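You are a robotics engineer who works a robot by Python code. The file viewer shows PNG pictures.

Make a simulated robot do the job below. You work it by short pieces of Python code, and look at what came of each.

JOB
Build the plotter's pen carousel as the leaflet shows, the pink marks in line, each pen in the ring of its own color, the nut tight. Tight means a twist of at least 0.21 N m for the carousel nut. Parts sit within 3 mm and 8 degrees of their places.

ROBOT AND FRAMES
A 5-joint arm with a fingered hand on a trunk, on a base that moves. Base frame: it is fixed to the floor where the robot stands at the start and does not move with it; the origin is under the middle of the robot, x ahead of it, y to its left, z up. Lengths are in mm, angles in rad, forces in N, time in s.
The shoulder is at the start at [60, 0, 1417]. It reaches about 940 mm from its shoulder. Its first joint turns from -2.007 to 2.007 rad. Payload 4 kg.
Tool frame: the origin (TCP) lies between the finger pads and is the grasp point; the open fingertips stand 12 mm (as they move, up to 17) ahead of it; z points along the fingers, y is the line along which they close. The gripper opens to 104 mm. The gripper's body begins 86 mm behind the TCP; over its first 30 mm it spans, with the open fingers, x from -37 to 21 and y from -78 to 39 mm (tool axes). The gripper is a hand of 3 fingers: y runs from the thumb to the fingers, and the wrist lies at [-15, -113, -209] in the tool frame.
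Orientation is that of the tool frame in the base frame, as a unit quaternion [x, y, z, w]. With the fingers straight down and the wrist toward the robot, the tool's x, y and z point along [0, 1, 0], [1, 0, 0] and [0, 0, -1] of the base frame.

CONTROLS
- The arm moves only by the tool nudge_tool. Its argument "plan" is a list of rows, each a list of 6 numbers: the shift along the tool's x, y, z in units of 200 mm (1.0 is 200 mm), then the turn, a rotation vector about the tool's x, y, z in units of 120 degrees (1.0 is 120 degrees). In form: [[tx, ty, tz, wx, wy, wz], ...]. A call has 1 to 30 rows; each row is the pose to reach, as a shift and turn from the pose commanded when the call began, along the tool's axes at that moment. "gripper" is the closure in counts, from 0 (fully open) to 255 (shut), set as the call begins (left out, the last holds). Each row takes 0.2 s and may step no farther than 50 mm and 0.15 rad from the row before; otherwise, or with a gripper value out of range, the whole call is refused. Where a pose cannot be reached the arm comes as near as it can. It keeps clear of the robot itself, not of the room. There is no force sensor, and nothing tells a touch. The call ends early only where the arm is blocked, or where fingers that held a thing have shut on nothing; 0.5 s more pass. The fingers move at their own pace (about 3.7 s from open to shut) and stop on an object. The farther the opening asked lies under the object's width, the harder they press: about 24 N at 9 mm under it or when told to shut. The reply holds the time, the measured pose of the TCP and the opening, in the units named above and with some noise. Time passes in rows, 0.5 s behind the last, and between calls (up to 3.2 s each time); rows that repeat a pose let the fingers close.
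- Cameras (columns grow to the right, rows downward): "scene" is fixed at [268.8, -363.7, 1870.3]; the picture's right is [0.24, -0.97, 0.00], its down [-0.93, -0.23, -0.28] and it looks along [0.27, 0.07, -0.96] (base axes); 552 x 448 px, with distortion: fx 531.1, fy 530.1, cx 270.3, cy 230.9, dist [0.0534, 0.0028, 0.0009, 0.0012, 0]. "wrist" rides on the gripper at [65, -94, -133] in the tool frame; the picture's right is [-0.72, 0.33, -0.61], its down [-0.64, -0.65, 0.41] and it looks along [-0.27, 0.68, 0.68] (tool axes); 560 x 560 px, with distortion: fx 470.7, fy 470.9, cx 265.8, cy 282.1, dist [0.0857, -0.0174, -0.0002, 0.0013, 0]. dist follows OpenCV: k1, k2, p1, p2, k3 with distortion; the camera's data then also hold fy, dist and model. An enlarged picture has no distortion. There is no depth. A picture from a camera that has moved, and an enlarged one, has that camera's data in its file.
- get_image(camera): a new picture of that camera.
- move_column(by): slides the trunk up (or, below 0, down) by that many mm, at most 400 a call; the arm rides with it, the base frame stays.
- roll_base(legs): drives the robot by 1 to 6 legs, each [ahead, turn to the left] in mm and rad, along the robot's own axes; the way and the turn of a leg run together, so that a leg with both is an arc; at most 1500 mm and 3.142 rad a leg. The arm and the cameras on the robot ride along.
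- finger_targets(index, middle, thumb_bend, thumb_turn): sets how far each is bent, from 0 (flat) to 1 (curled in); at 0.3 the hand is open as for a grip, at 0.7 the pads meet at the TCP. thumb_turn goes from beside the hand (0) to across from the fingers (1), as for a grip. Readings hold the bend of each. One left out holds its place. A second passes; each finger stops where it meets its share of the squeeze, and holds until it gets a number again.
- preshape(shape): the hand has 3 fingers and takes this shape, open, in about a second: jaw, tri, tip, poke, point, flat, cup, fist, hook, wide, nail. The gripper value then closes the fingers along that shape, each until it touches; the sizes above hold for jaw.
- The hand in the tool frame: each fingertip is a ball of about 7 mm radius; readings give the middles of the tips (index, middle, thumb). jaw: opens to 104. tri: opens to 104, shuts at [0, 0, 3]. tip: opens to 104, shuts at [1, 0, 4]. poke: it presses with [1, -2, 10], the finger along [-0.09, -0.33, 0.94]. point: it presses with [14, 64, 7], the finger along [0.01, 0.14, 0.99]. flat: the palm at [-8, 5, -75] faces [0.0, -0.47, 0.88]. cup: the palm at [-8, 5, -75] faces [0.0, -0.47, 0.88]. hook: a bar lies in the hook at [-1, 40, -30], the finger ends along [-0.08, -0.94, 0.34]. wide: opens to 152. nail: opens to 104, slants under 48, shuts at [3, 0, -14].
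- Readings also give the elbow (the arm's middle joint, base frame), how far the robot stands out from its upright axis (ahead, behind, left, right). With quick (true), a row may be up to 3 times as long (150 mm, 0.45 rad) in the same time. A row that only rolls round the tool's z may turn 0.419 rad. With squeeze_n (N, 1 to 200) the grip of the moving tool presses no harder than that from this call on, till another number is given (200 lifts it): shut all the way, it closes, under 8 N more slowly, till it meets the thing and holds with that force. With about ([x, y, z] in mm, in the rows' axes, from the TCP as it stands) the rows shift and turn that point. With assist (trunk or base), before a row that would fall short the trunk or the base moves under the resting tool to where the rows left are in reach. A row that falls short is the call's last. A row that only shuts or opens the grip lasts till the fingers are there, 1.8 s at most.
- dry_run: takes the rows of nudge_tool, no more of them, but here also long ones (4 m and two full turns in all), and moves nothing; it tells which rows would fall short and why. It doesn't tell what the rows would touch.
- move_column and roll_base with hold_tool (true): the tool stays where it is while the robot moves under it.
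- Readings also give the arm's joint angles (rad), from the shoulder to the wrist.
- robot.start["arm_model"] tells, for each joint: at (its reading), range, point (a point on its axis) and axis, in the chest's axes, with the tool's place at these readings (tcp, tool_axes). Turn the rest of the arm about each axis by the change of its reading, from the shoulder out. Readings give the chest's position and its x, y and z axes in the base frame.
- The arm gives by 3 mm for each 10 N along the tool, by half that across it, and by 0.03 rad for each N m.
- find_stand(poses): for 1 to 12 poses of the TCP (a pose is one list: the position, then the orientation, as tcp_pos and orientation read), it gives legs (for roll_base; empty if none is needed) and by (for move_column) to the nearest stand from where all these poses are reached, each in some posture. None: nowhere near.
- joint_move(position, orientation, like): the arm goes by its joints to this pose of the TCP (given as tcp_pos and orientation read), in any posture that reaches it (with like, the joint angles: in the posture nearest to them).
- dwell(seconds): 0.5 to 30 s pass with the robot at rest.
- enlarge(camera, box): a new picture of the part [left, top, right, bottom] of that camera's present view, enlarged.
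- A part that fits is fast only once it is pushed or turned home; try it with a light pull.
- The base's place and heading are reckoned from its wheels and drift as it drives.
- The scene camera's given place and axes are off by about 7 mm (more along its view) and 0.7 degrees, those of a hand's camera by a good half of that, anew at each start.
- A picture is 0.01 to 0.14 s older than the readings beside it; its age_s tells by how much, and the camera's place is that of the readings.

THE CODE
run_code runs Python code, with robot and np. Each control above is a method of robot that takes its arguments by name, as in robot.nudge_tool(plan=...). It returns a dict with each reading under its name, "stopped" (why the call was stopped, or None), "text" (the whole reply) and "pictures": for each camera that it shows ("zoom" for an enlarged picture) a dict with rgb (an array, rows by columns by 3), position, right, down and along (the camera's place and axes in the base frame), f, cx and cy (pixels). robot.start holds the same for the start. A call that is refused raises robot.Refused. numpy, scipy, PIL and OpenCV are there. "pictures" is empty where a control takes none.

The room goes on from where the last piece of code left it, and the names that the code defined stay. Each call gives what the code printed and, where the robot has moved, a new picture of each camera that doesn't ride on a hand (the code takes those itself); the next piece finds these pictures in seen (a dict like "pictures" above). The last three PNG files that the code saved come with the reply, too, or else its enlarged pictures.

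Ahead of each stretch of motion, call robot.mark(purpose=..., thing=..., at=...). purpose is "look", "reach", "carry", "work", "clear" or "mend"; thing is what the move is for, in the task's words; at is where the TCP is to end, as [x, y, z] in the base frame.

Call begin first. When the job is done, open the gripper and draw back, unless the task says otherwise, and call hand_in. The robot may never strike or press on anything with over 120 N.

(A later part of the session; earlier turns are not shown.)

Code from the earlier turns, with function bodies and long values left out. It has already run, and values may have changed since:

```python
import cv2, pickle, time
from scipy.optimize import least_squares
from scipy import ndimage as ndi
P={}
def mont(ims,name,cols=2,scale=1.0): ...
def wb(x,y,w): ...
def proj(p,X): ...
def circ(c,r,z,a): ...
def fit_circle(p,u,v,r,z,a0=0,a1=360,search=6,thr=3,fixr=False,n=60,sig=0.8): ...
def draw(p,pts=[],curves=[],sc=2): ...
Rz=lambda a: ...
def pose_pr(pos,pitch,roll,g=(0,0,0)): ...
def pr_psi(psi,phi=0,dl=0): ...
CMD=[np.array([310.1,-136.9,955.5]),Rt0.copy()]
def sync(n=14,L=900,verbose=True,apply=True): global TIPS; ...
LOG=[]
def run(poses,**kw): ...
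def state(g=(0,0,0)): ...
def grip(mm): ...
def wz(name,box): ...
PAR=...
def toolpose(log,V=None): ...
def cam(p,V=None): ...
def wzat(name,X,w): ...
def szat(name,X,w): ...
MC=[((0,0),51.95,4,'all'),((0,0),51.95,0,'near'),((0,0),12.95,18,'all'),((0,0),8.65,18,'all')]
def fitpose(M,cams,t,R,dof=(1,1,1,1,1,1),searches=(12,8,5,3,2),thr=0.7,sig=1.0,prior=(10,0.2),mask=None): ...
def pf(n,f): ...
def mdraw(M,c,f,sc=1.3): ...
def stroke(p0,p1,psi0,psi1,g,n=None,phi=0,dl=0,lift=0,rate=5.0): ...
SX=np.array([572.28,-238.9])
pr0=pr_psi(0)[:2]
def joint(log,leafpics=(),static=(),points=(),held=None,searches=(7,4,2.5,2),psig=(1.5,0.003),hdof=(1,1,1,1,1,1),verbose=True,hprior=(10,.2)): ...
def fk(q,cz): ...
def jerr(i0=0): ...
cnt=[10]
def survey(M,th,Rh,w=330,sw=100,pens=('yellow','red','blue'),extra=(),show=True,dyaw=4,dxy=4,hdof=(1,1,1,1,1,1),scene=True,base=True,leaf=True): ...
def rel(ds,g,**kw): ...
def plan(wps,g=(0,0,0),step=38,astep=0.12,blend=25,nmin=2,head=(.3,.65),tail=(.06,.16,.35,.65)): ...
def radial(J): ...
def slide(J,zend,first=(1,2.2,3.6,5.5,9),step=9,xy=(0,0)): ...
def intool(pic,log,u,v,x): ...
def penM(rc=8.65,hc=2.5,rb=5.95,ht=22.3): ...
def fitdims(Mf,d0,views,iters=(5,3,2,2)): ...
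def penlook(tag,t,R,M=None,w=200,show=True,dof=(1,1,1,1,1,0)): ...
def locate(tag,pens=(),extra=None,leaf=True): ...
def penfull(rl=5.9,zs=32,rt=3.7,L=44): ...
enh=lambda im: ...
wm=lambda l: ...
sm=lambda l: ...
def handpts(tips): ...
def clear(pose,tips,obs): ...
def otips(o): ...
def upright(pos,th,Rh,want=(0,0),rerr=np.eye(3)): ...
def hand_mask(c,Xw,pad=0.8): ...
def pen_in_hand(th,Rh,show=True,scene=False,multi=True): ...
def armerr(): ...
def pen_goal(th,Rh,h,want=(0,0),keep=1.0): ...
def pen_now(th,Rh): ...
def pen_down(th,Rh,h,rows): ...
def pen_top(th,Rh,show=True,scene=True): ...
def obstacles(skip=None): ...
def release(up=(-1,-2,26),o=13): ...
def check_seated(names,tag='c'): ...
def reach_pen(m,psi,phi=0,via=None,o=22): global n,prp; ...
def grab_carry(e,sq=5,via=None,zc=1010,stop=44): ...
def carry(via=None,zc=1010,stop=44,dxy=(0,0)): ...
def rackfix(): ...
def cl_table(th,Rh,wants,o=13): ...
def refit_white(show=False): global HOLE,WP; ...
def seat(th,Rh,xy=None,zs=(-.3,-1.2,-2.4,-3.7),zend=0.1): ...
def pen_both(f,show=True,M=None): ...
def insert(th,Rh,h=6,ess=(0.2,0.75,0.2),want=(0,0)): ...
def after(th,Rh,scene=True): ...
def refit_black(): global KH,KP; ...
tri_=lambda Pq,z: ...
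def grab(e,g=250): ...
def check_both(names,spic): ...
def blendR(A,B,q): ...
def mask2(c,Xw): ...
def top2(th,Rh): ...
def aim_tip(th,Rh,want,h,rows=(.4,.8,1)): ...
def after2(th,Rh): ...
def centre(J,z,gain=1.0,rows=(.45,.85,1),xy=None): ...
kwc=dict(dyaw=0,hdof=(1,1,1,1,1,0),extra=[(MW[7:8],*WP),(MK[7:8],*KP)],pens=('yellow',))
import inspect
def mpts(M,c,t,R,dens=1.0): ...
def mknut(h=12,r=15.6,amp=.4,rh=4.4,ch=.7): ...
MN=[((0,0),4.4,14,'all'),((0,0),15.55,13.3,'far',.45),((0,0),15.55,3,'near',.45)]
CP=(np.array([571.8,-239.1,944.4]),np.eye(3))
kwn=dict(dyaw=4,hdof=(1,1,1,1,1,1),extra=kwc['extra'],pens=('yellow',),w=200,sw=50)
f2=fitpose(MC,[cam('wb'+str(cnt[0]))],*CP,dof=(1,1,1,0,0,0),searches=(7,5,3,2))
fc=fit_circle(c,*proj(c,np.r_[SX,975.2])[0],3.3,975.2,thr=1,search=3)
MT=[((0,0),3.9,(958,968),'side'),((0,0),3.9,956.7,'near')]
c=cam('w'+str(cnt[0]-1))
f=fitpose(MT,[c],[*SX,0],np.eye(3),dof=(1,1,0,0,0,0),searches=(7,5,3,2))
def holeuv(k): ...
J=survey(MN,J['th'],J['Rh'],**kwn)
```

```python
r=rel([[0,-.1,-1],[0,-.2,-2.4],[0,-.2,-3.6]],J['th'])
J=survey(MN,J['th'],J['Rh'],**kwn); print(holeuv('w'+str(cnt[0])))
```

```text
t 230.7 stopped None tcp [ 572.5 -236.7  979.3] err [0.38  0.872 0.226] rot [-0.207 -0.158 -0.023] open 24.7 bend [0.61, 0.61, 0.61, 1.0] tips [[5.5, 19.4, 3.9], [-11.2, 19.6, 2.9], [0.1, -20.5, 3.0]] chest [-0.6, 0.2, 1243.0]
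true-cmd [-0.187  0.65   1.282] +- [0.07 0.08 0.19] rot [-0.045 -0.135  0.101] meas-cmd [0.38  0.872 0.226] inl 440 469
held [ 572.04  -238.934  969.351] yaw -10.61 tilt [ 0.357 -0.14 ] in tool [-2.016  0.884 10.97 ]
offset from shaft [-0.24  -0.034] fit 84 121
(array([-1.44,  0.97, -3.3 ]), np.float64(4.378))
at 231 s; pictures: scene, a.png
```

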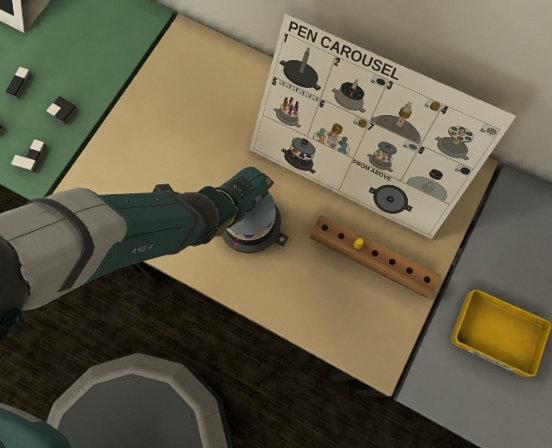

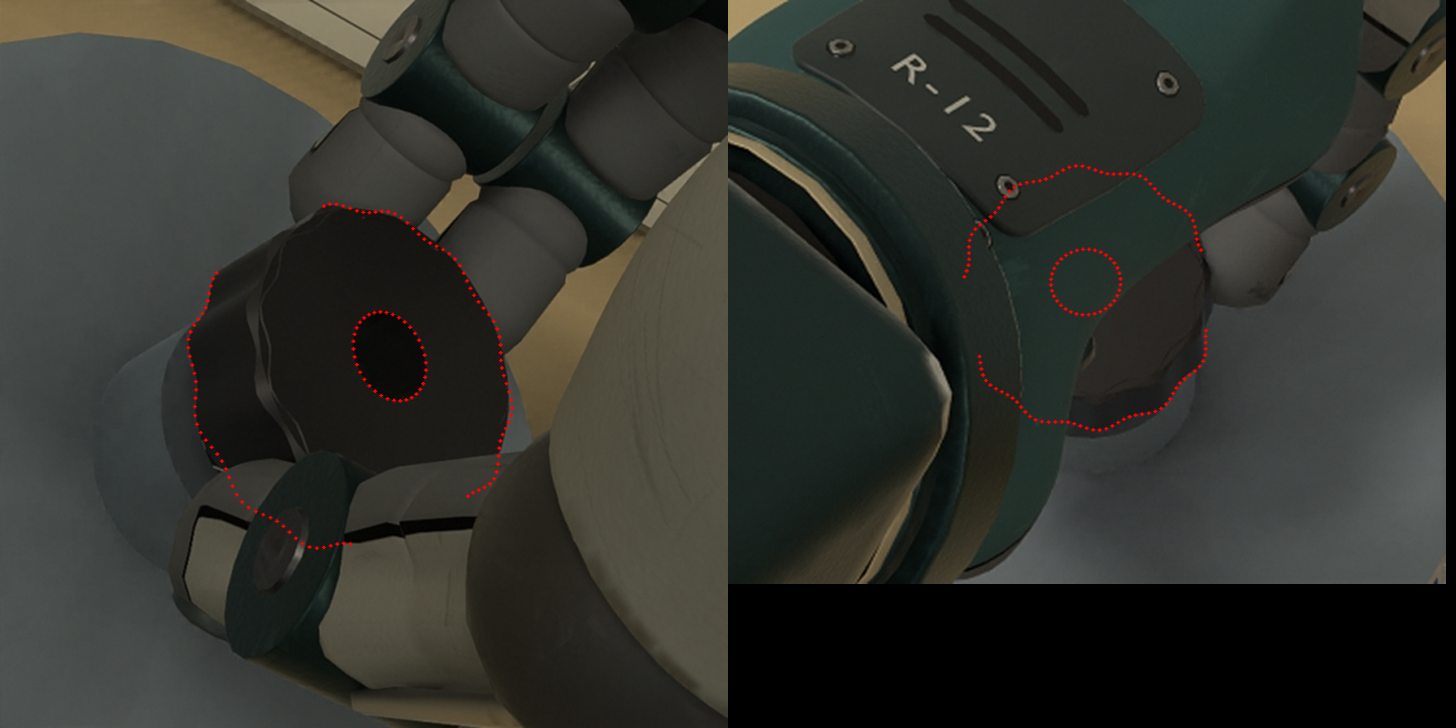

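```python
r=rel([[0,0,-.8],[0,0,-1.8],[0,0,-2.5]],J['th'])
J=survey(MN,J['th'],J['Rh'],**kwn); print(holeuv('w'+str(cnt[0])))
```

```text
t 231.4 stopped None tcp [ 572.6 -237.6  978.8] err [ 0.48  -0.028  2.226] rot [-0.149 -0.258  0.035] open 24.5 bend [0.61, 0.62, 0.61, 1.0] tips [[5.5, 19.4, 3.9], [-11.2, 19.6, 2.9], [0.1, -20.5, 3.0]] chest [-0.2, 1.2, 1243.8]
true-cmd [-0.15   0.558  3.127] +- [0.07 0.08 0.19] rot [-0.089 -0.201  0.1  ] meas-cmd [ 0.48  -0.028  2.226] inl 445 461
held [ 571.816 -238.88   969.624] yaw -10.22 tilt [0.907 0.336] in tool [-1.985  0.585 10.039]
offset from shaft [-0.464  0.02 ] fit 96 126
(array([-1.72,  1.44, -3.3 ]), np.float64(4.367))
at 231 s; pictures: scene, a.png
```

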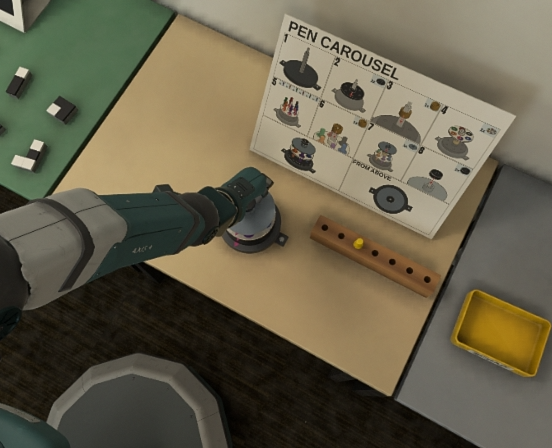

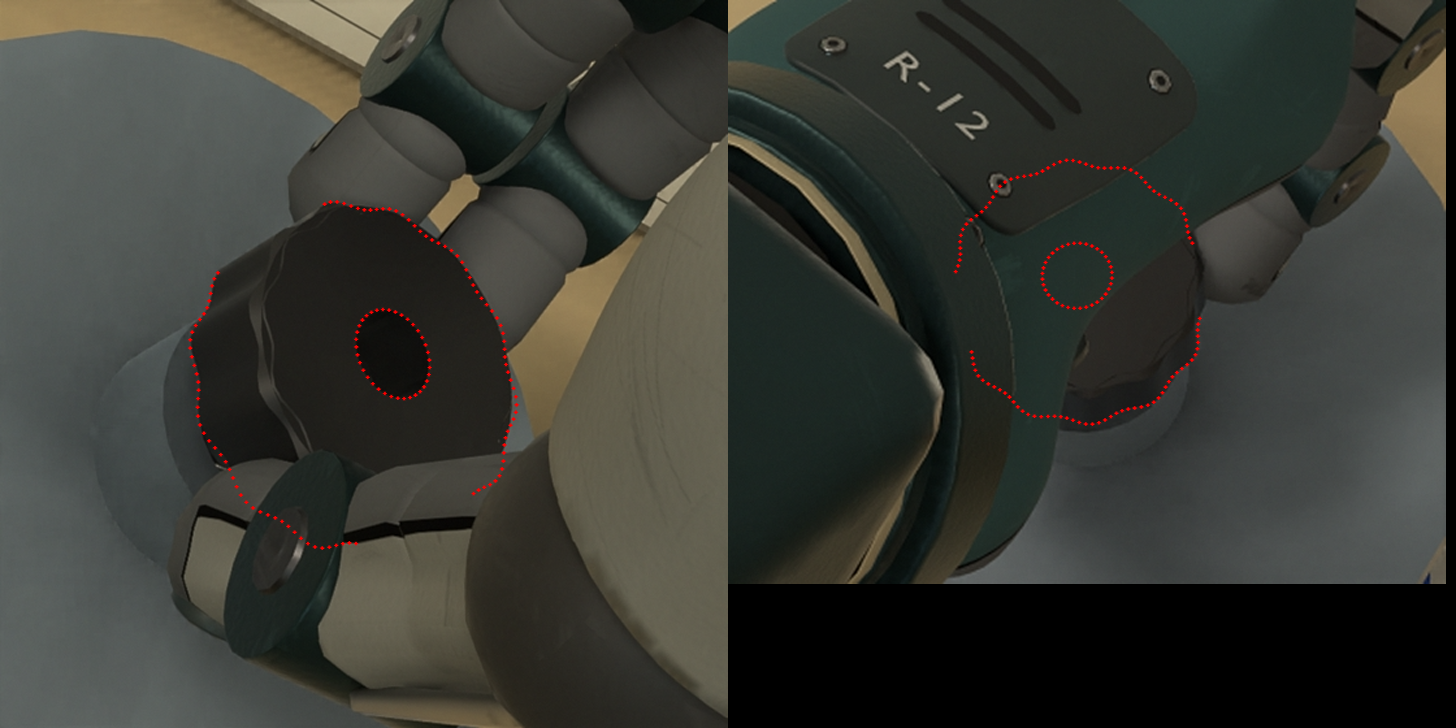

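```python
GN=J['th']+J['Rh']@[0,0,7]; st=state(GN); print(GN,st,np.degrees(st[3:]-np.array(pr0)))
so=least_squares(lambda y:np.array(pr_psi(y[0],y[1])[:2])-st[3:],[0.,0.]); print('psi,phi',so.x); psi0,phi0=so.x
ps=stroke(st[:3],st[:3]+[0,0,1],psi0,-16,GN,phi=phi0); print(len(ps))
robot.mark(purpose='work',thing='screw on the carousel nut',at=[float(v) for v in ps[-1][0]])
r=run(ps)
def resurvey(yaw,z=969.5,**k):
    pp,Rr=toolpose(len(LOG)-1); return survey(MN,Rr.T@(np.r_[SX,z]-pp),Rr.T@Rz(np.radians(yaw)),**dict(kwn,**k))
J=resurvey(J['yaw']-14,dyaw=14)
```

```text
[-1.708  0.78   3.047] [ 572.063 -239.392  973.493    2.482    0.044] [-0.765  2.49 ]
psi,phi [-1.988 -0.739]
5
t 232.8 stopped None tcp [ 572.3 -238.   978.6] err [0.146 0.102 0.769] rot [ 0.036  0.024 -0.004] open 23.6 bend [0.61, 0.61, 0.61, 1.0] tips [[6.6, 18.7, 4.3], [-11.4, 18.9, 4.1], [-0.8, -19.9, 2.9]] chest [0.0, 1.0, 1243.7]
true-cmd [-0.941  0.422  0.773] +- [0.11 0.09 0.25] rot [ 0.093 -0.212  0.147] meas-cmd [0.146 0.102 0.769] inl 365 387
held [ 571.827 -239.677  967.645] yaw -22.9 tilt [-0.077  0.049] in tool [-3.454  1.66  10.478]
offset from shaft [-0.453 -0.777] fit 88 126
at 233 s; pictures: scene, a.png
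```

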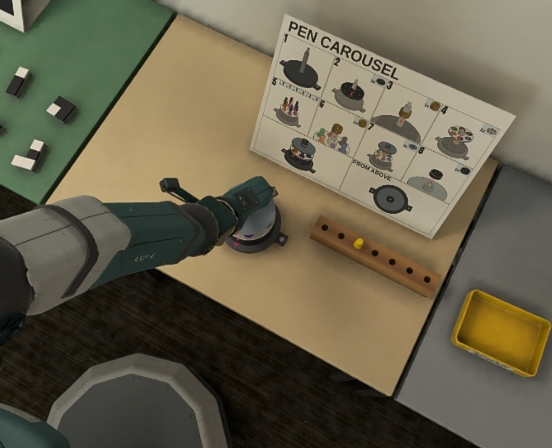

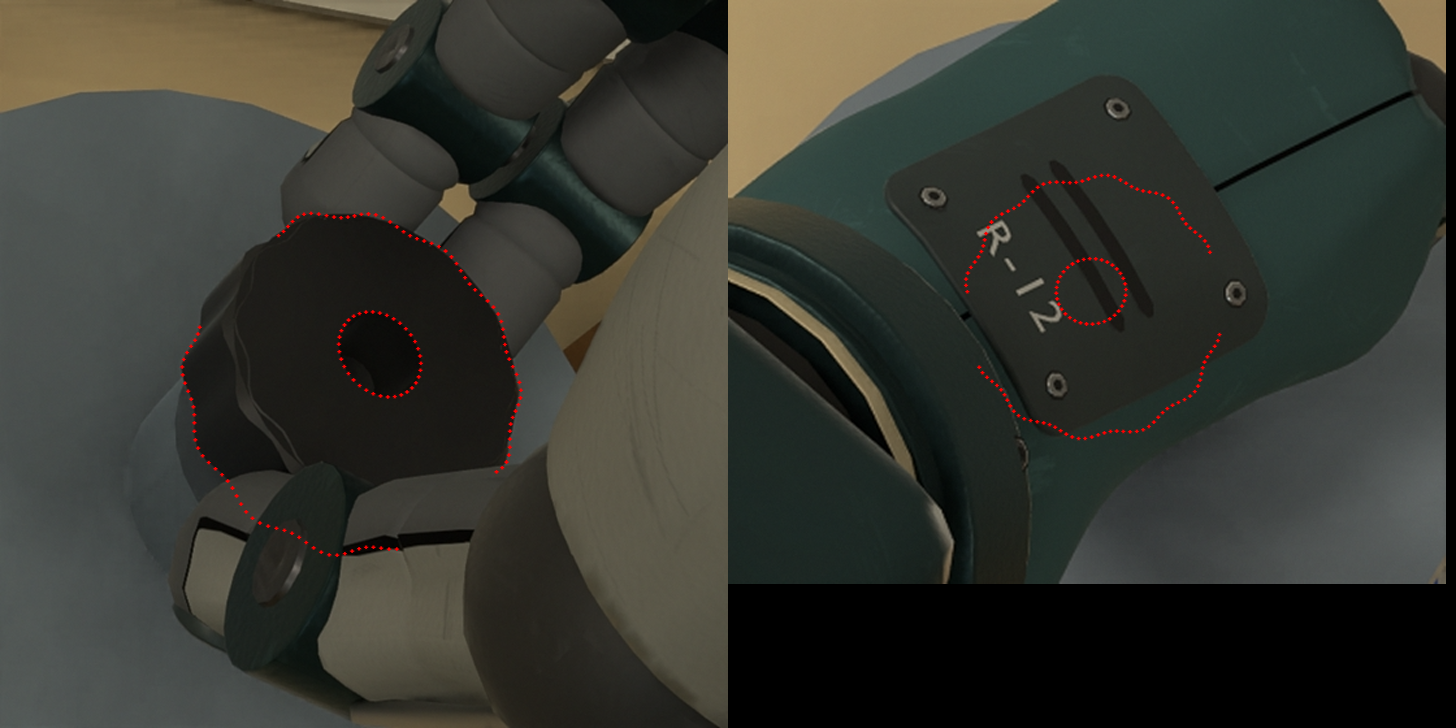

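```python
CP=(np.array([571.45,-239.1,944.3]),np.eye(3)); MCo=MC[:2]
NLOG=[]
def nutz(z0,show=True,leaf=True,log=None,tag=None):
    if tag is None:
        cnt[0]+=1; tag=str(cnt[0]); L_=len(LOG)-1
        wzat('w'+tag,[*SX,z0+8],170); wzat('wb'+tag,[*SX,948],400); wzat('wh'+tag,[*SX,z0+14],94)
        if leaf: wzat('wl'+tag,PAR['lf3']*.4+PAR['lf7']*.6+[5,10,8],200)
    else: L_=P['w'+tag]['log']
    o=joint(L_,['wl'+tag] if leaf else [],[('wb'+tag,MCo,*CP)],verbose=False,searches=(12,7,4,2.5,2))
    c=cam('w'+tag); F=[]
    fh=fitpose(MN[:1],[c],[*SX,z0],np.eye(3),dof=(0,0,1,0,0,0),searches=(20,12,7))
    for y in range(0,30,5): F.append(fitpose(MN,[c],fh['t'],Rz(np.radians(y)),dof=(1,1,0,0,0,1),searches=(7,4,2.5),thr=.4))
    f=max(F,key=lambda f:f['n']); X=f['t']+[0,0,10]; d=X-c['position']; s=-((X[:2]-SX)@d[:2])/(d[:2]@d[:2]); z=f['t'][2]+s*d[2]; side=X[:2]+s*d[:2]-SX
    pp,Rr=toolpose(L_); tp=np.array(LOG[L_]['r']['fingertips'])@Rr.T+pp-np.r_[SX,z]
    print(tag,'nut z %.2f yaw(mod30) %.1f'%(z,f['yaw']%30),'side',side.round(2),'fit',f['n'],f['N'],'| arm err',o['off'].round(2),'tips r',np.hypot(tp[:,0],tp[:,1]).round(1),'z',tp[:,2].round(1))
    NLOG.append((tag,z,f['yaw']%30))
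    if show:
        ims=[enh(mdraw(MN,c,f,1.0)),mdraw(MCo,cam('wb'+tag),dict(t=CP[0],R=CP[1]),1.0)]
        if 'wh'+tag in P:
            ch=cam('wh'+tag); ch['rgb']=enh(enh(ch['rgb'])); ims.append(draw(ch,curves=[circ(SX+side,2.97,975.2,np.linspace(0,6.29,50))],sc=1))
        mont(ims,'a.png',cols=3)
    return z,f['yaw']%30
c0=cnt[0]
for k,z in ((c0-3,972.6),(c0-2,969.5),(c0-1,969.5),(c0,968)): nutz(z,tag=str(k),show=False)
nz,ny=nutz(968)
```

```text
36 nut z 972.39 yaw(mod30) 18.8 side [0.15 0.08] fit 94 134 | arm err [-0.2   1.03  1.47] tips r [19.5 20.2 22.1] z [8.3 8.8 8.5]
37 nut z 969.56 yaw(mod30) 19.8 side [-0.23 -0.12] fit 88 136 | arm err [-0.49  1.01  2.03] tips r [19.2 20.3 22.2] z [8.1 8.6 8.3]
38 nut z 969.59 yaw(mod30) 19.9 side [-0.22 -0.12] fit 86 138 | arm err [-0.46  0.94  3.85] tips r [19.3 20.3 22.2] z [7.4 7.9 7.5]
39 nut z 969.49 yaw(mod30) 6.8 side [-0.26 -0.12] fit 85 137 | arm err [-0.64  0.87  2.31] tips r [18.8 19.7 21.6] z [8.1 4.3 7.5]
40 nut z 969.46 yaw(mod30) 8.0 side [-0.24 -0.11] fit 81 133 | arm err [-0.64  0.87  2.3 ] tips r [18.8 19.7 21.6] z [8.1 4.3 7.5]
at 233 s; pictures: a.png
```

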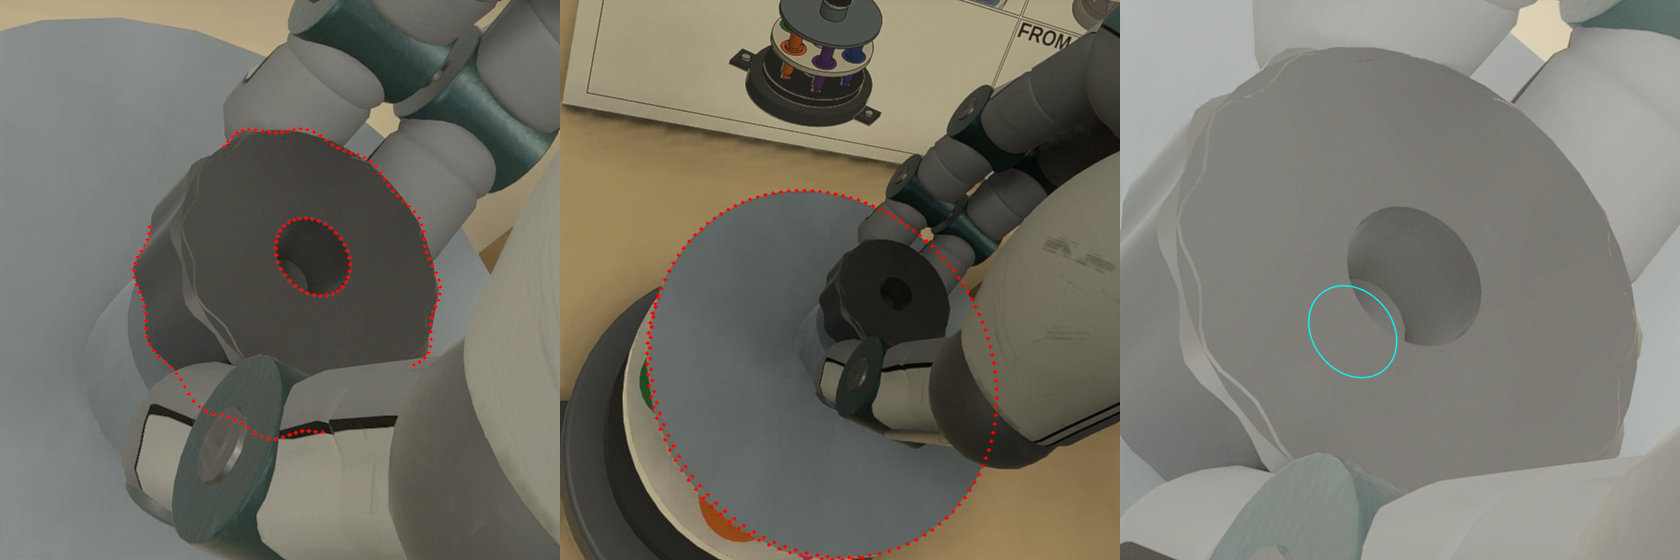

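```python
st=state(GN); ps=stroke(st[:3],st[:3]+[0.3,-.2,1.0],-16,-30,GN,phi=phi0); print(len(ps)); r=run(ps)
nz,ny=nutz(969.4)
sync(apply=False); print(TIPS)
```

```text
5
t 234.0 stopped None tcp [ 570.5 -238.8  979.6] err [-1.59  -0.009  0.629] rot [ 0.044  0.121 -0.135] open 23.6 bend [0.61, 0.61, 0.61, 1.0] tips [[5.3, 20.0, 3.8], [-11.4, 18.9, 4.1], [-0.8, -19.9, 2.9]] chest [0.0, 0.9, 1243.7]
41 nut z 969.41 yaw(mod30) 22.1 side [-0.15 -0.08] fit 75 128 | arm err [-0.83  1.1   1.13] tips r [19.5 19.4 21.4] z [9.8 2.1 7.6]
sync d [-0.06   0.085 -0.039] [ 0.001  0.026 -0.008] rms 0.27 tips [[6.0, 20.0, 3.9], [-12.0, 18.9, 4.0], [-1.1, -20.0, 3.1]]
[[  6.027  20.042   3.873]
 [-11.966  18.903   3.999]
 [ -1.091 -19.974   3.066]]
at 234 s; pictures: scene, a.png
```

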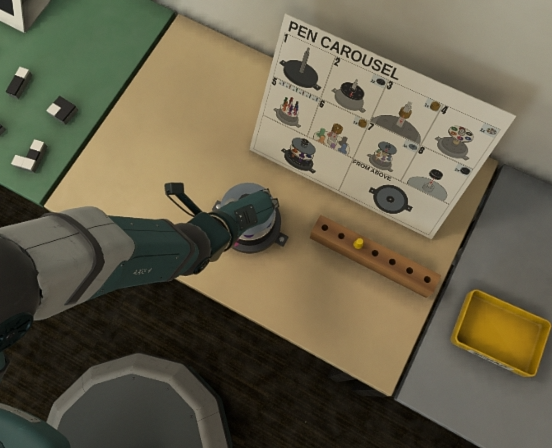

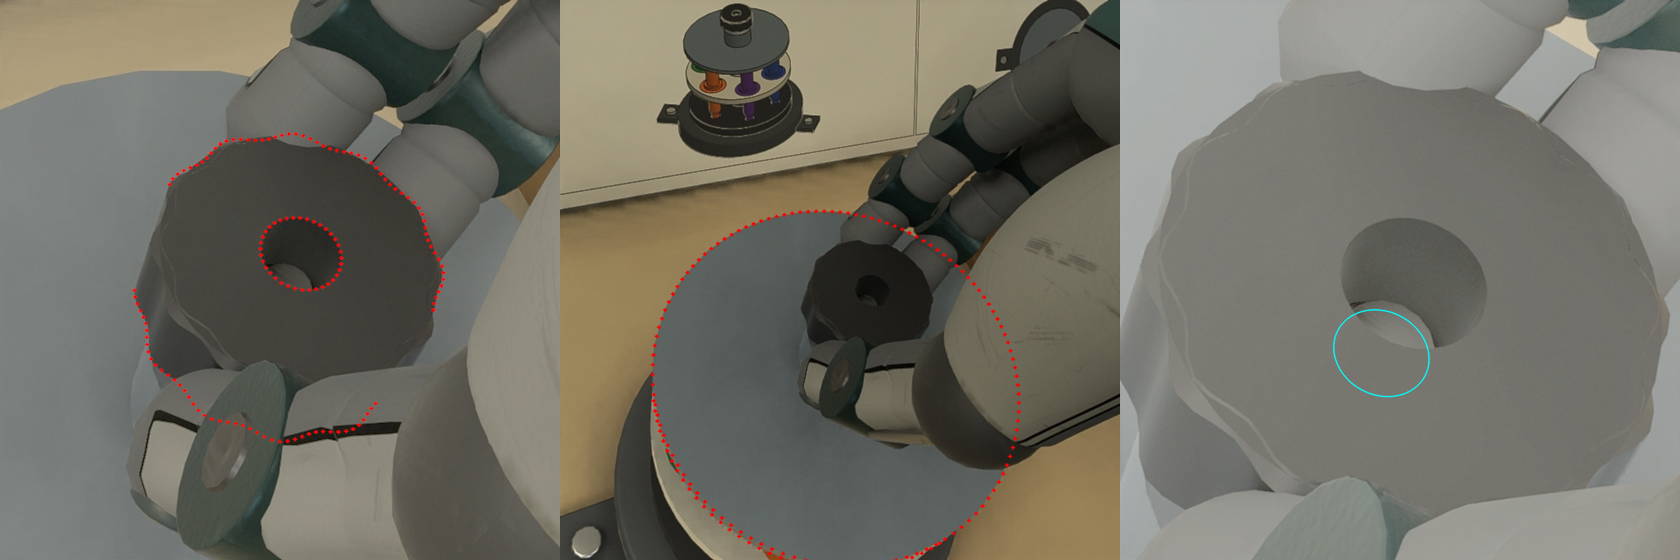

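```python
GM=np.array([-11,27.6,4.1]); st=state(GM); PRM=st[3:].copy(); AE=np.array([-.6,.9,1.1])
d=st[:2]+AE[:2]-SX; a0=np.arctan2(d[1],d[0]); print(np.linalg.norm(d),np.degrees(a0),st)
u=np.array([np.cos(a0),np.sin(a0)]); top=nz+14; RO=11.3
def tp(rr,z): return [*(np.r_[SX+rr*u,z]-AE),*PRM]
ps=[(CMD[0].copy(),CMD[1].copy())]+plan([tp(np.linalg.norm(d),top+12),tp(RO,top+12),tp(RO,top+7.2-3.3)],GM,step=11,blend=[9,5],tail=(.12,.3,.6))
print(len(ps)); print([(round(np.linalg.norm((p+R@GM+AE)[:2]-SX),1),round((p+R@GM+AE)[2]-top,1)) for p,R in ps])
robot.mark(purpose='reach',thing='top of the carousel nut, to spin it with a fingertip',at=[float(v) for v in ps[-1][0]])
r=run(ps,gripper=grip(40),squeeze_n=200)
nz,ny=nutz(969.4); sync(apply=False)
```

```text
27.67830330753513 -75.67042204300179 [ 579.73  -266.617  970.79     2.358    0.676]
8
[(np.float64(27.7), np.float64(-11.5)), (np.float64(27.7), np.float64(-8.3)), (np.float64(27.7), np.float64(-1.3)), (np.float64(26.0), np.float64(9.2)), (np.float64(16.1), np.float64(12.0)), (np.float64(11.4), np.float64(8.4)), (np.float64(11.3), np.float64(5.2)), (np.float64(11.3), np.float64(3.9))]
t 236.7 stopped None tcp [ 566.5 -224.2  998.4] err [-0.954 -1.111  4.013] rot [-0.226 -0.379 -0.11 ] open 40.4 bend [0.55, 0.56, 0.55, 1.0] tips [[6.4, 27.3, 4.0], [-9.5, 26.1, 4.0], [-1.0, -27.2, 3.1]] chest [-0.4, 1.2, 1243.8]
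42 nut z 969.51 yaw(mod30) 23.1 side [-0.14 -0.08] fit 96 141 | arm err [-0.84 -0.98  5.16] tips r [15.9 11.2 42.8] z [29.8 22.7 26.3]
sync d [-0.063 -0.013 -0.112] [ 0.007  0.029 -0.012] rms 0.27 tips [[6.1, 27.1, 4.0], [-9.9, 25.9, 3.0], [-0.0, -27.9, 2.9]]
at 237 s; pictures: scene, a.png
```

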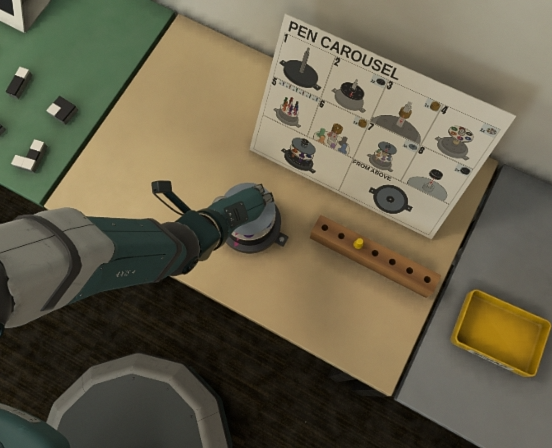

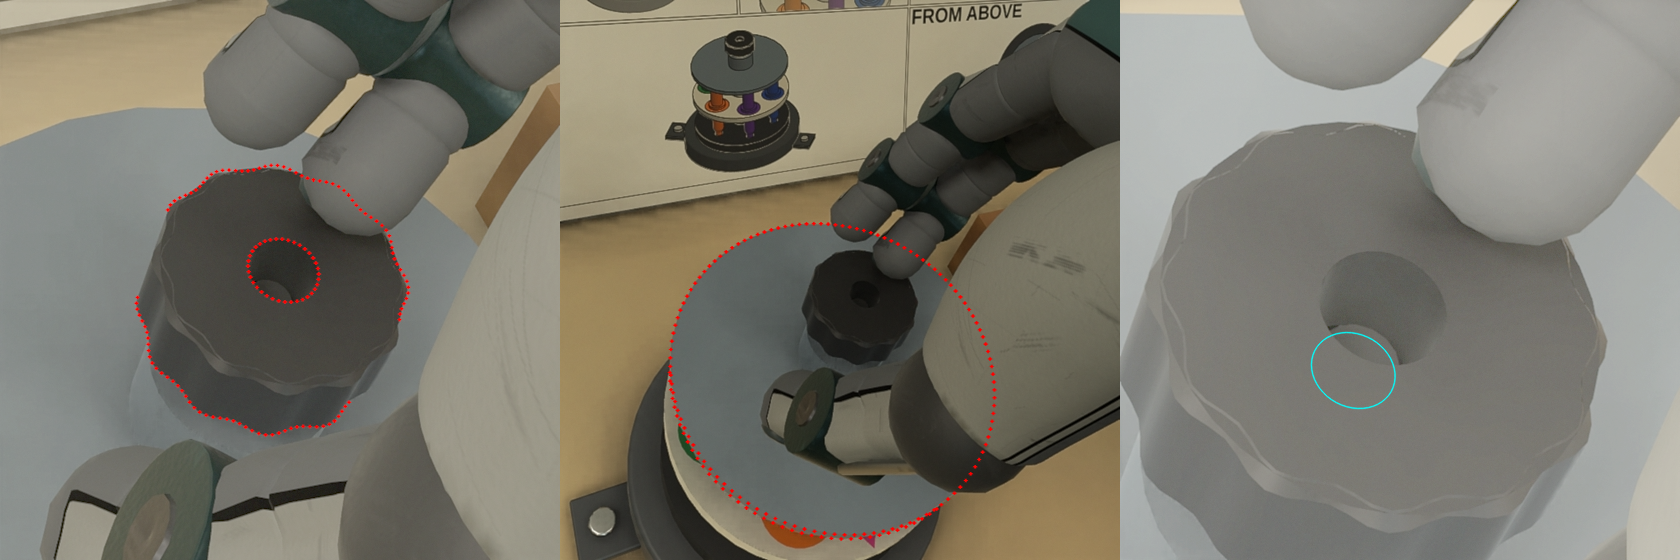

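```python
GM=np.array([-10.4,26.6,3.6]); AE=np.array([-.7,0.2,0])
def orbit(turns,dz,ease=0,per=16,RO=11.3,**kw):
    st=state(GM); d=st[:2]+AE[:2]-SX; a0=np.arctan2(d[1],d[0]); r0=np.linalg.norm(d)
    n=int(np.ceil(turns*per))+1; w=np.ones(n); w[0]=w[-1]=.5; T=np.cumsum(w)/w.sum(); ps=[]
    for i,t in enumerate(T):
        a=a0-2*np.pi*turns*t; k=min(1,(i+1)/2); rr=r0+(RO-r0)*k
        ps.append(pose_pr([*(SX-AE[:2]+rr*np.array([np.cos(a),np.sin(a)])),st[2]+ease*k+dz*t],*PRM,GM)[:2])
    robot.mark(purpose='work',thing='spin the carousel nut down clockwise',at=[float(v) for v in ps[-1][0]])
    return run(ps,**kw)
r=orbit(1,-1.0,ease=1.6)
nz,ny=nutz(968)
```

```text
t 240.6 stopped None tcp [ 567.2 -223.4  996.4] err [-0.357  0.075  1.413] rot [-0.34  -0.178  0.148] open 41.6 bend [0.55, 0.49, 0.54, 1.0] tips [[6.4, 27.3, 4.0], [-11.9, 32.3, 6.0], [-1.0, -27.2, 3.1]] chest [0.3, 0.7, 1243.6]
43 nut z 969.15 yaw(mod30) 22.6 side [-0.18 -0.1 ] fit 93 141 | arm err [ 0.03 -0.77  2.14] tips r [17.  18.1 42.2] z [27.6 17.8 24.3]
at 241 s; pictures: scene, a.png
```

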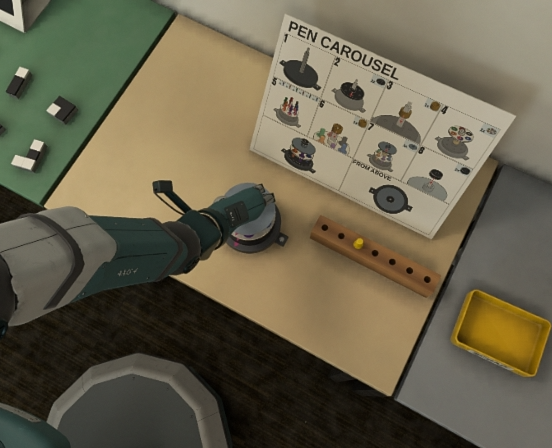

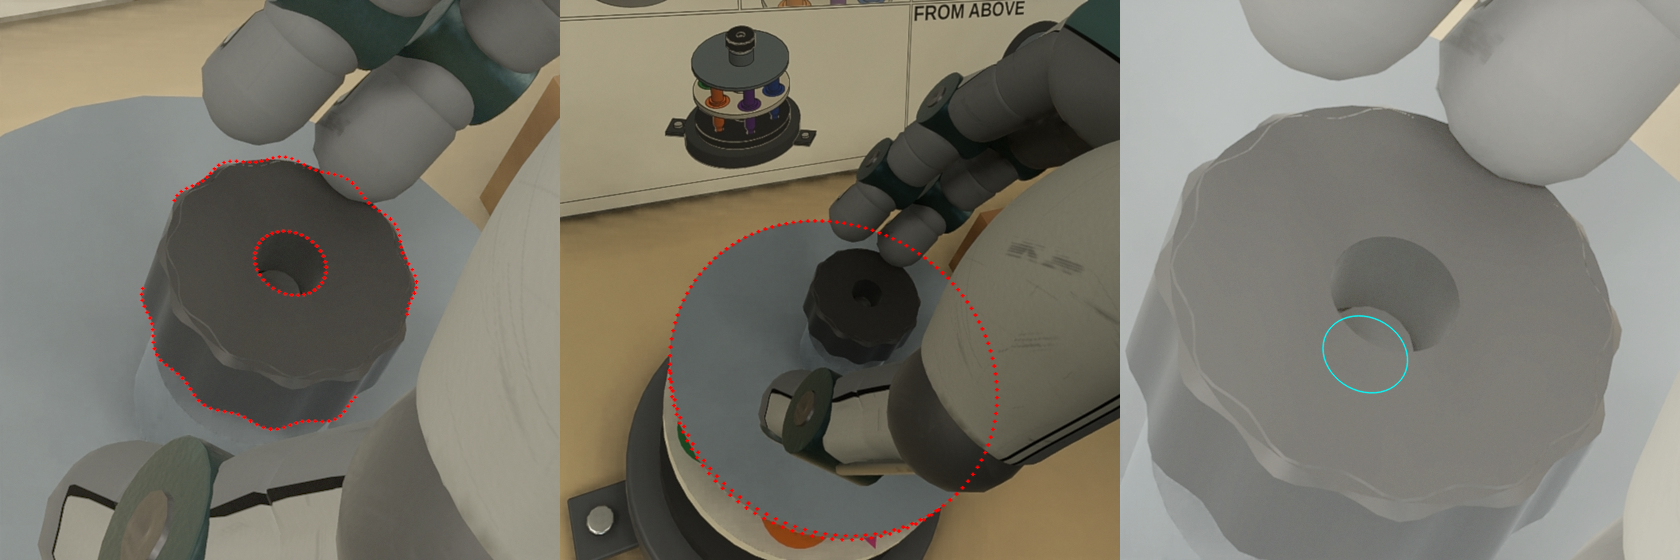

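```python
GC=np.array([-2.4,0.4,3.5]); st=state(GC); print(st); AE=np.array([-.4,.8,1.3]); top=nz+14
c_=SX-AE[:2]
ps=plan([[*st[:2],st[2]+8,*st[3:]],[*c_,top+13,*(np.array(pr0)*.9+.1*st[3:])],[*c_,nz+8-AE[2],*pr0]],GC,step=10,astep=.11,blend=[5,8],head=(.5,),tail=(.25,.6))
T0=np.array([[6,27,5],[-11,27,5],[0,-28,4.]]); T1=np.array([[6,25,5],[-11,25,5],[0,-26,4.]])
for p,R in ps:
    t_=T1@R.T+p+AE-np.r_[SX,top]; print(np.hypot(t_[:,0],t_[:,1]).round(1),t_[:,2].round(1))
robot.mark(purpose='reach',thing='rim of the carousel nut',at=[float(v) for v in ps[-1][0]])
r=run(ps,gripper=grip(36))
nz,ny=nutz(969.3); sync(apply=False)
```

```text
[ 567.292 -224.186  990.793    2.358    0.676]
[14.8  9.3 42.8] [16.1  8.6 13.7]
[16.5 11.4 40.7] [19.1 12.5 16.4]
[18.5 14.1 38. ] [18.4 12.8 15.6]
[20.4 16.8 35.4] [17.6 13.  14.9]
[22.1 19.4 32.8] [16.6 13.1 14.4]
[23.7 21.9 30.3] [15.5 13.1 14. ]
[25.1 24.4 28. ] [14.2 12.8 13.6]
[26.  25.9 26.6] [8.8 8.2 9.1]
[26.  26.1 26.5] [ 0.1 -0.2  0.7]
[26.  26.1 26.5] [-5.3 -5.4 -4.4]
[26.  26.1 26.5] [-7.5 -7.5 -6.5]
t 243.3 stopped None tcp [ 571.9 -237.4  979.6] err [-1.486 -0.028  0.246] rot [-0.098 -0.06   0.25 ] open 36.5 bend [0.57, 0.57, 0.56, 1.0] tips [[6.5, 25.2, 4.4], [-10.9, 25.9, 2.9], [-0.8, -25.6, 2.6]] chest [0.3, 1.0, 1243.7]
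44 nut z 968.99 yaw(mod30) 22.0 side [-0.2  -0.11] fit 87 138 | arm err [-1.57  1.45  1.72] tips r [25.1 25.6 27.4] z [7.7 9.2 9.5]
sync d [0.008 0.102 0.066] [-0.021  0.024 -0.016] rms 0.28 tips [[6.1, 25.0, 4.0], [-10.9, 25.0, 3.2], [-0.2, -25.9, 3.0]]
at 243 s; pictures: scene, a.png
```

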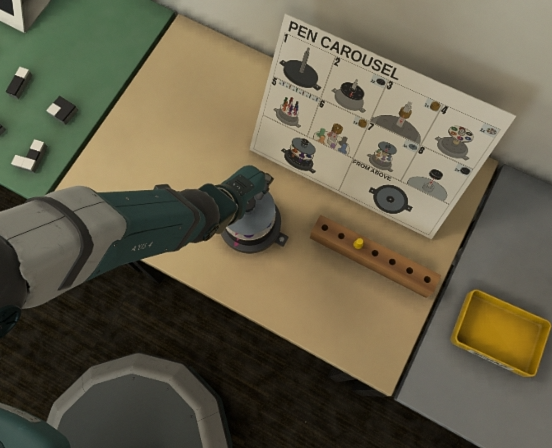

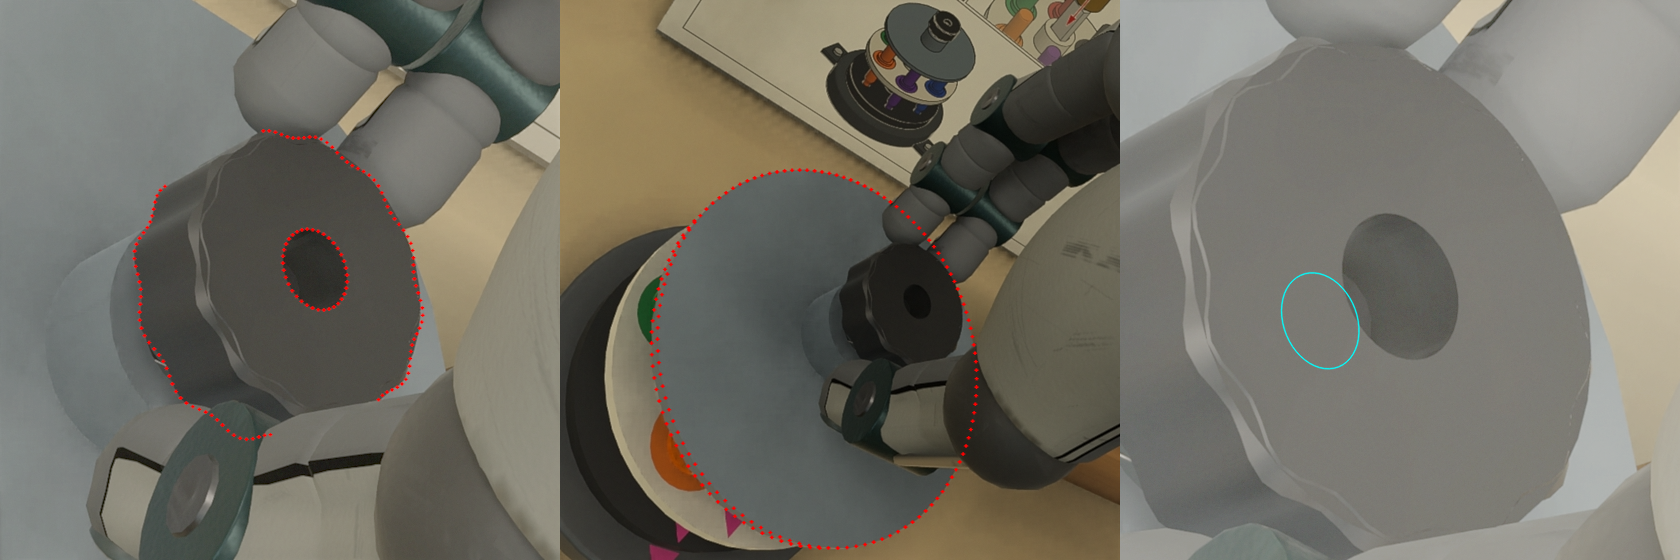

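```python
AE=np.array([-.6,.9,1.5]); NC=SX+[-.2,-.1]
TT,TM,TI=np.array([0,-25.9]),np.array([-10.9,25]),np.array([6.1,25])
def arc(c,rho,a0,a1,n,s): return [c+rho*np.array([np.sin(a),s*np.cos(a)]) for a in np.radians(np.linspace(a0,a1,n))]
def thumbpass(rho=19.7,A=42): return arc(TT,rho+3.5,A+6,0,1,1)+arc(TT,rho,A,-A,6,1)+arc(TT,rho+4,-A-8,0,1,1)+[np.array([-22.,1])]
def fingerpass(rho=17.5,A=42): return arc(TM,rho+3.5,-A-6,0,1,-1)+arc(TM,rho,-A,8,4,-1)+[np.array([-2.4,25-rho+1.6])]+arc(TI,rho,-8,A,4,-1)+arc(TI,rho+4,A+8,0,1,-1)+[np.array([20.,0])]
def npose(N,z): return pose_pr(np.r_[NC,z]-AE,*pr0,[N[0],N[1],3.5])[:2]
ps=[npose(N,nz+8) for N in [np.array([3,-1.5]),np.array([12.,-5])]+thumbpass()]
robot.mark(purpose='work',thing='roll the carousel nut down clockwise',at=[float(v) for v in ps[-1][0]])
r=run(ps); nz,ny=nutz(968.5)
```

```text
t 246.0 stopped None tcp [ 582.3 -218.6  978.7] err [ 1.453  0.848 -0.295] rot [ 0.096  0.062 -0.125] open 35.6 bend [0.57, 0.57, 0.57, 1.0] tips [[6.5, 25.2, 4.4], [-10.9, 25.9, 2.9], [-0.2, -25.0, 3.1]] chest [-0.5, 0.4, 1243.9]
45 nut z 966.28 yaw(mod30) 8.8 side [-0.1  -0.04] fit 62 114 | arm err [0.4  1.42 1.13] tips r [38.3 28.  34. ] z [ 9.4 10.8 10.8]
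at 246 s; pictures: scene, a.png
```

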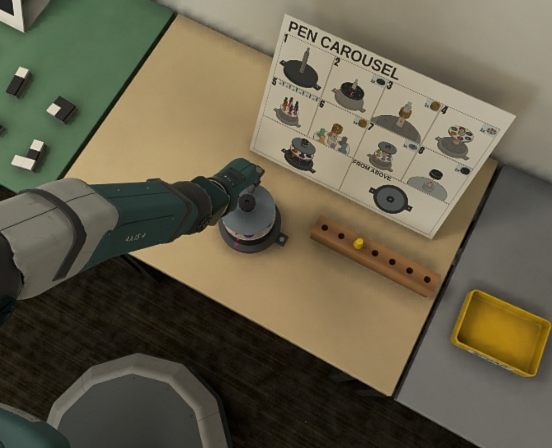

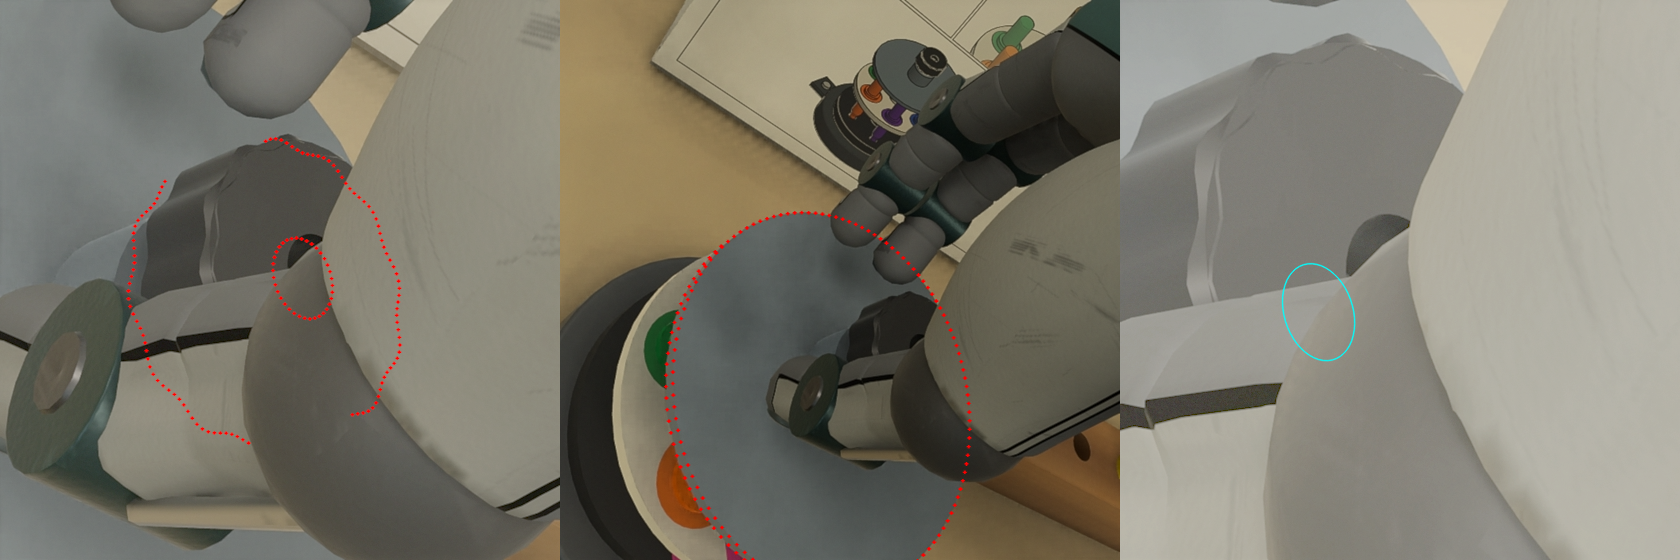

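```python
c=cam('w45')
def msk(c,X):
    uv=proj(c,X); return (uv[:,1]<290-(uv[:,0]-140)*.2)&(uv[:,0]<345-(uv[:,1]-160)*.35)
F=[fitpose(MN,[c],[*NC,z],Rz(np.radians(y)),dof=(0,0,1,0,0,1),searches=(7,4,2.5),thr=.4,mask=msk) for y in range(0,30,5) for z in (968,969)]
f=max(F,key=lambda f:f['n']); pf('masked',f)
szat('sq',[*SX,978],40); c2=cam('sq')
F=[fitpose(MN,[c2],[*NC,f['t'][2]],Rz(np.radians(y)),dof=(1,1,0,0,0,1),searches=(7,4,2.5),thr=.4) for y in range(0,30,5)]
f2=max(F,key=lambda f:f['n']); pf('scene',f2)
mont([enh(mdraw(MN,c,f,1)),enh(mdraw(MN,c2,f2,1))],'a.png')
```

```text
masked [ 572.08  -239.     968.598] yaw 8.52 tilt [0. 0.] 34 42 0.36
scene [ 571.94  -238.914  968.598] yaw 8.68 tilt [0. 0.] 93 140 0.53
at 246 s; pictures: a.png
```

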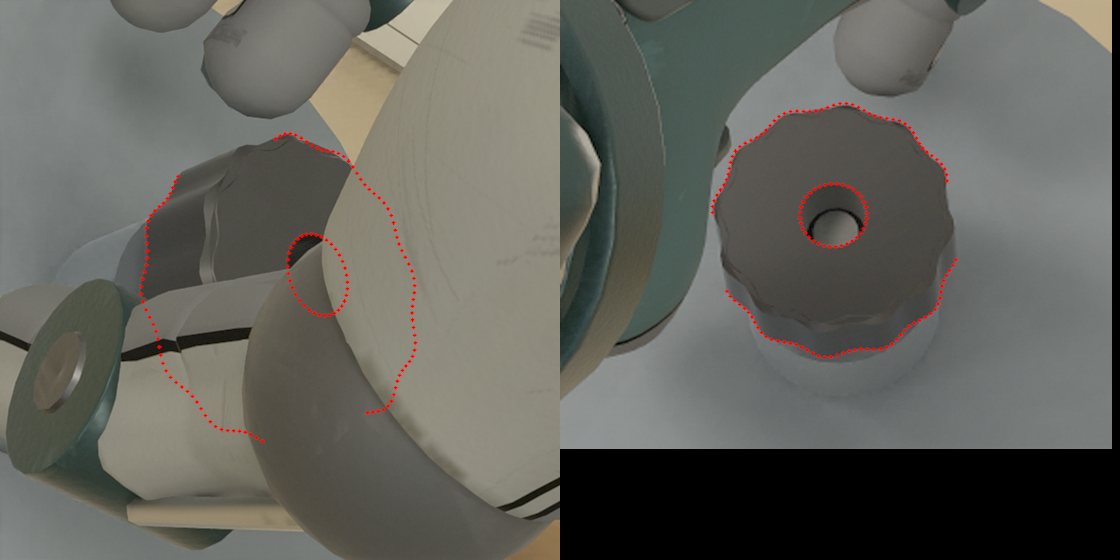

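```python
nz=968.6
ps=[npose(N,nz+7.7) for N in fingerpass()]; print(np.array(fingerpass()).round(1))
r=run(ps); nz,ny=nutz(968.1)
```

```text
[[-26.5  10.9]
 [-22.6  12. ]
 [-18.4   9.2]
 [-13.5   7.7]
 [ -8.5   7.7]
 [ -2.4   9.1]
 [  3.7   7.7]
 [  8.7   7.7]
 [ 13.6   9.2]
 [ 17.8  12. ]
 [ 22.6  11.2]
 [ 20.    0. ]]
t 248.9 stopped None tcp [ 565.  -257.6  977.9] err [ 1.901 -0.144 -0.4  ] rot [-0.139 -0.215  0.06 ] open 34.1 bend [0.56, 0.57, 0.57, 1.0] tips [[5.6, 23.8, 4.5], [-11.4, 25.4, 3.9], [-0.4, -26.6, 2.6]] chest [-0.7, 0.4, 1243.9]
46 nut z 968.53 yaw(mod30) 21.6 side [-0.21 -0.15] fit 96 140 | arm err [0.69 0.01 0.97] tips r [29.2 41.6 32.6] z [6.2 6.8 8.2]
at 249 s; pictures: scene, a.png
```

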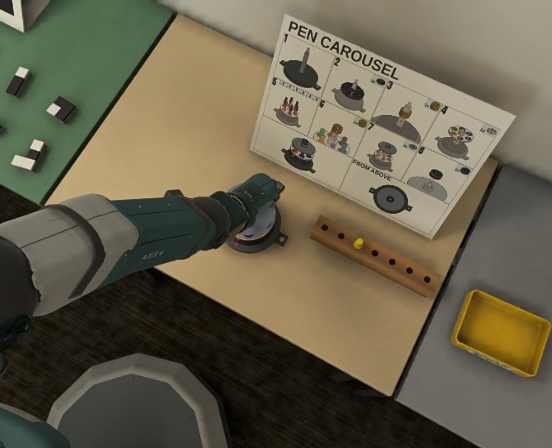

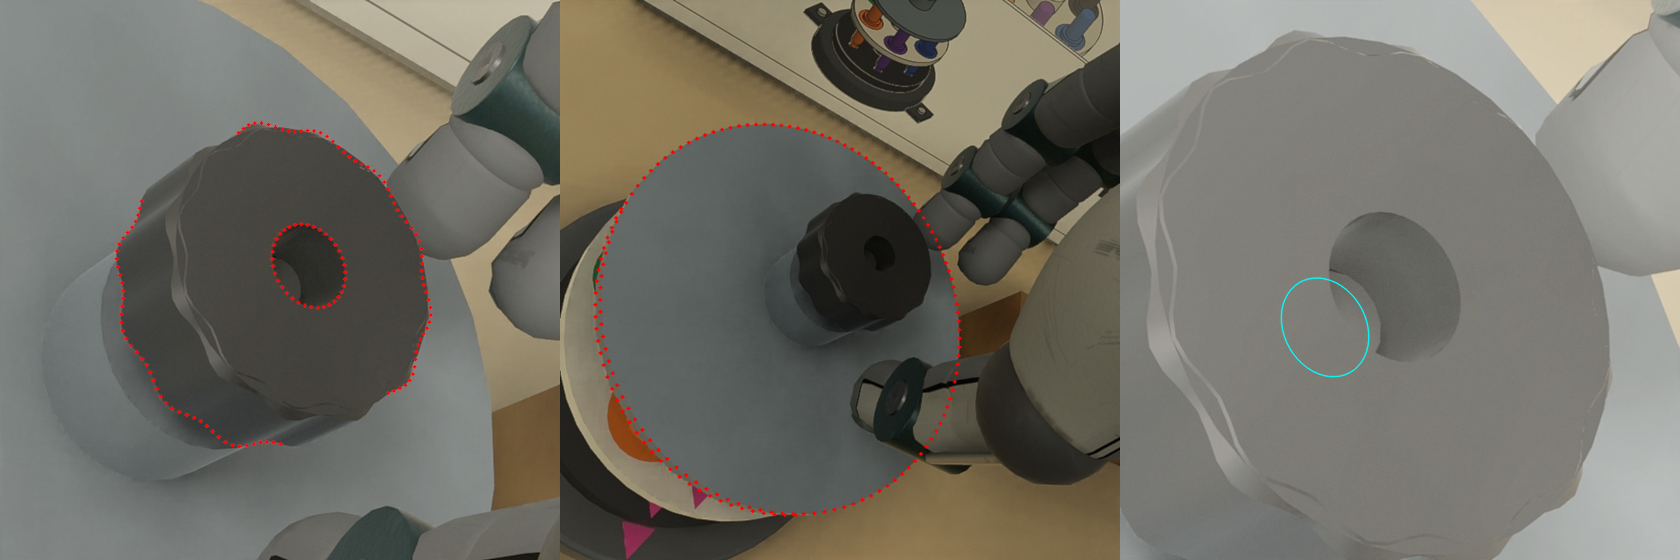

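```python
def rect(k,z,n=360,half=18,img=None):
    c=cam(k); g=np.linspace(half,-half,n); X=np.stack(np.meshgrid(g,g,indexing='ij'),-1).reshape(-1,2)
    uv=proj(c,np.c_[X+NC,np.full(len(X),z)]).reshape(n,n,2).astype(np.float32)
    return cv2.remap((c['rgb'] if img is None else img).astype(np.float32),uv[...,0],uv[...,1],cv2.INTER_LINEAR)
def hp(im,s1=2.5,s2=18,gain=60):
    g=im.mean(2); n=len(g); yy,xx=np.mgrid[:n,:n]; rr=np.hypot(yy-n/2,xx-n/2)/n*36; med=np.median(g[(rr>5.5)&(rr<13.5)])
    m=((rr>5.2)&(rr<14)&(ndi.maximum_filter(np.abs(ndi.gaussian_filter(g,1.5)-med),7)<12)).astype(float)
    a=ndi.gaussian_filter(g*m,s1)/(ndi.gaussian_filter(m,s1)+1e-6); b=ndi.gaussian_filter(g*m,s2)/(ndi.gaussian_filter(m,s2)+1e-6)
    o=np.where(m>0,128+gain*(a-b),np.clip(g*2.5,0,255)); return np.repeat(np.clip(o,0,255).astype(np.uint8)[...,None],3,2)
ims=[hp(rect('wh'+t,z+14)) for t,z in (('41',969.41),('42',969.51),('43',969.15),('44',968.99),('46',968.53))]
acc=[]
for i in range(12): acc.append(wzat('tmp',[*SX,982.5],94)['rgb'].astype(float))
ims.append(hp(rect('tmp',968.53+14,img=np.mean(acc,0)),s1=1.5,gain=90))
mont(ims,'a.png',cols=3,scale=1.3)
# thread stripes
print([k for k in P if k.startswith('w3')])
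out=[]
for k in ('w32','w33'):
    c=cam(k); v=c['position'][:2]-SX; av=np.arctan2(v[1],v[0]); zz=np.linspace(976,955,420); aa=av+np.linspace(-1.4,1.4,224)
    X=np.array([[SX[0]+3.9*np.cos(a),SX[1]+3.9*np.sin(a),z] for z in zz for a in aa]); uv=proj(c,X).reshape(420,224,2).astype(np.float32)
    im=cv2.remap(c['rgb'],uv[...,0],uv[...,1],cv2.INTER_CUBIC); out.append(im)
mont(out,'b.png',scale=1.5)
```

```text
['w3', 'w3_black', 'w3_fing', 'w30', 'w31', 'w32', 'w33', 'w34', 'w35', 'w36', 'w37', 'w38', 'w39']
at 249 s; pictures: a.png, b.png
```

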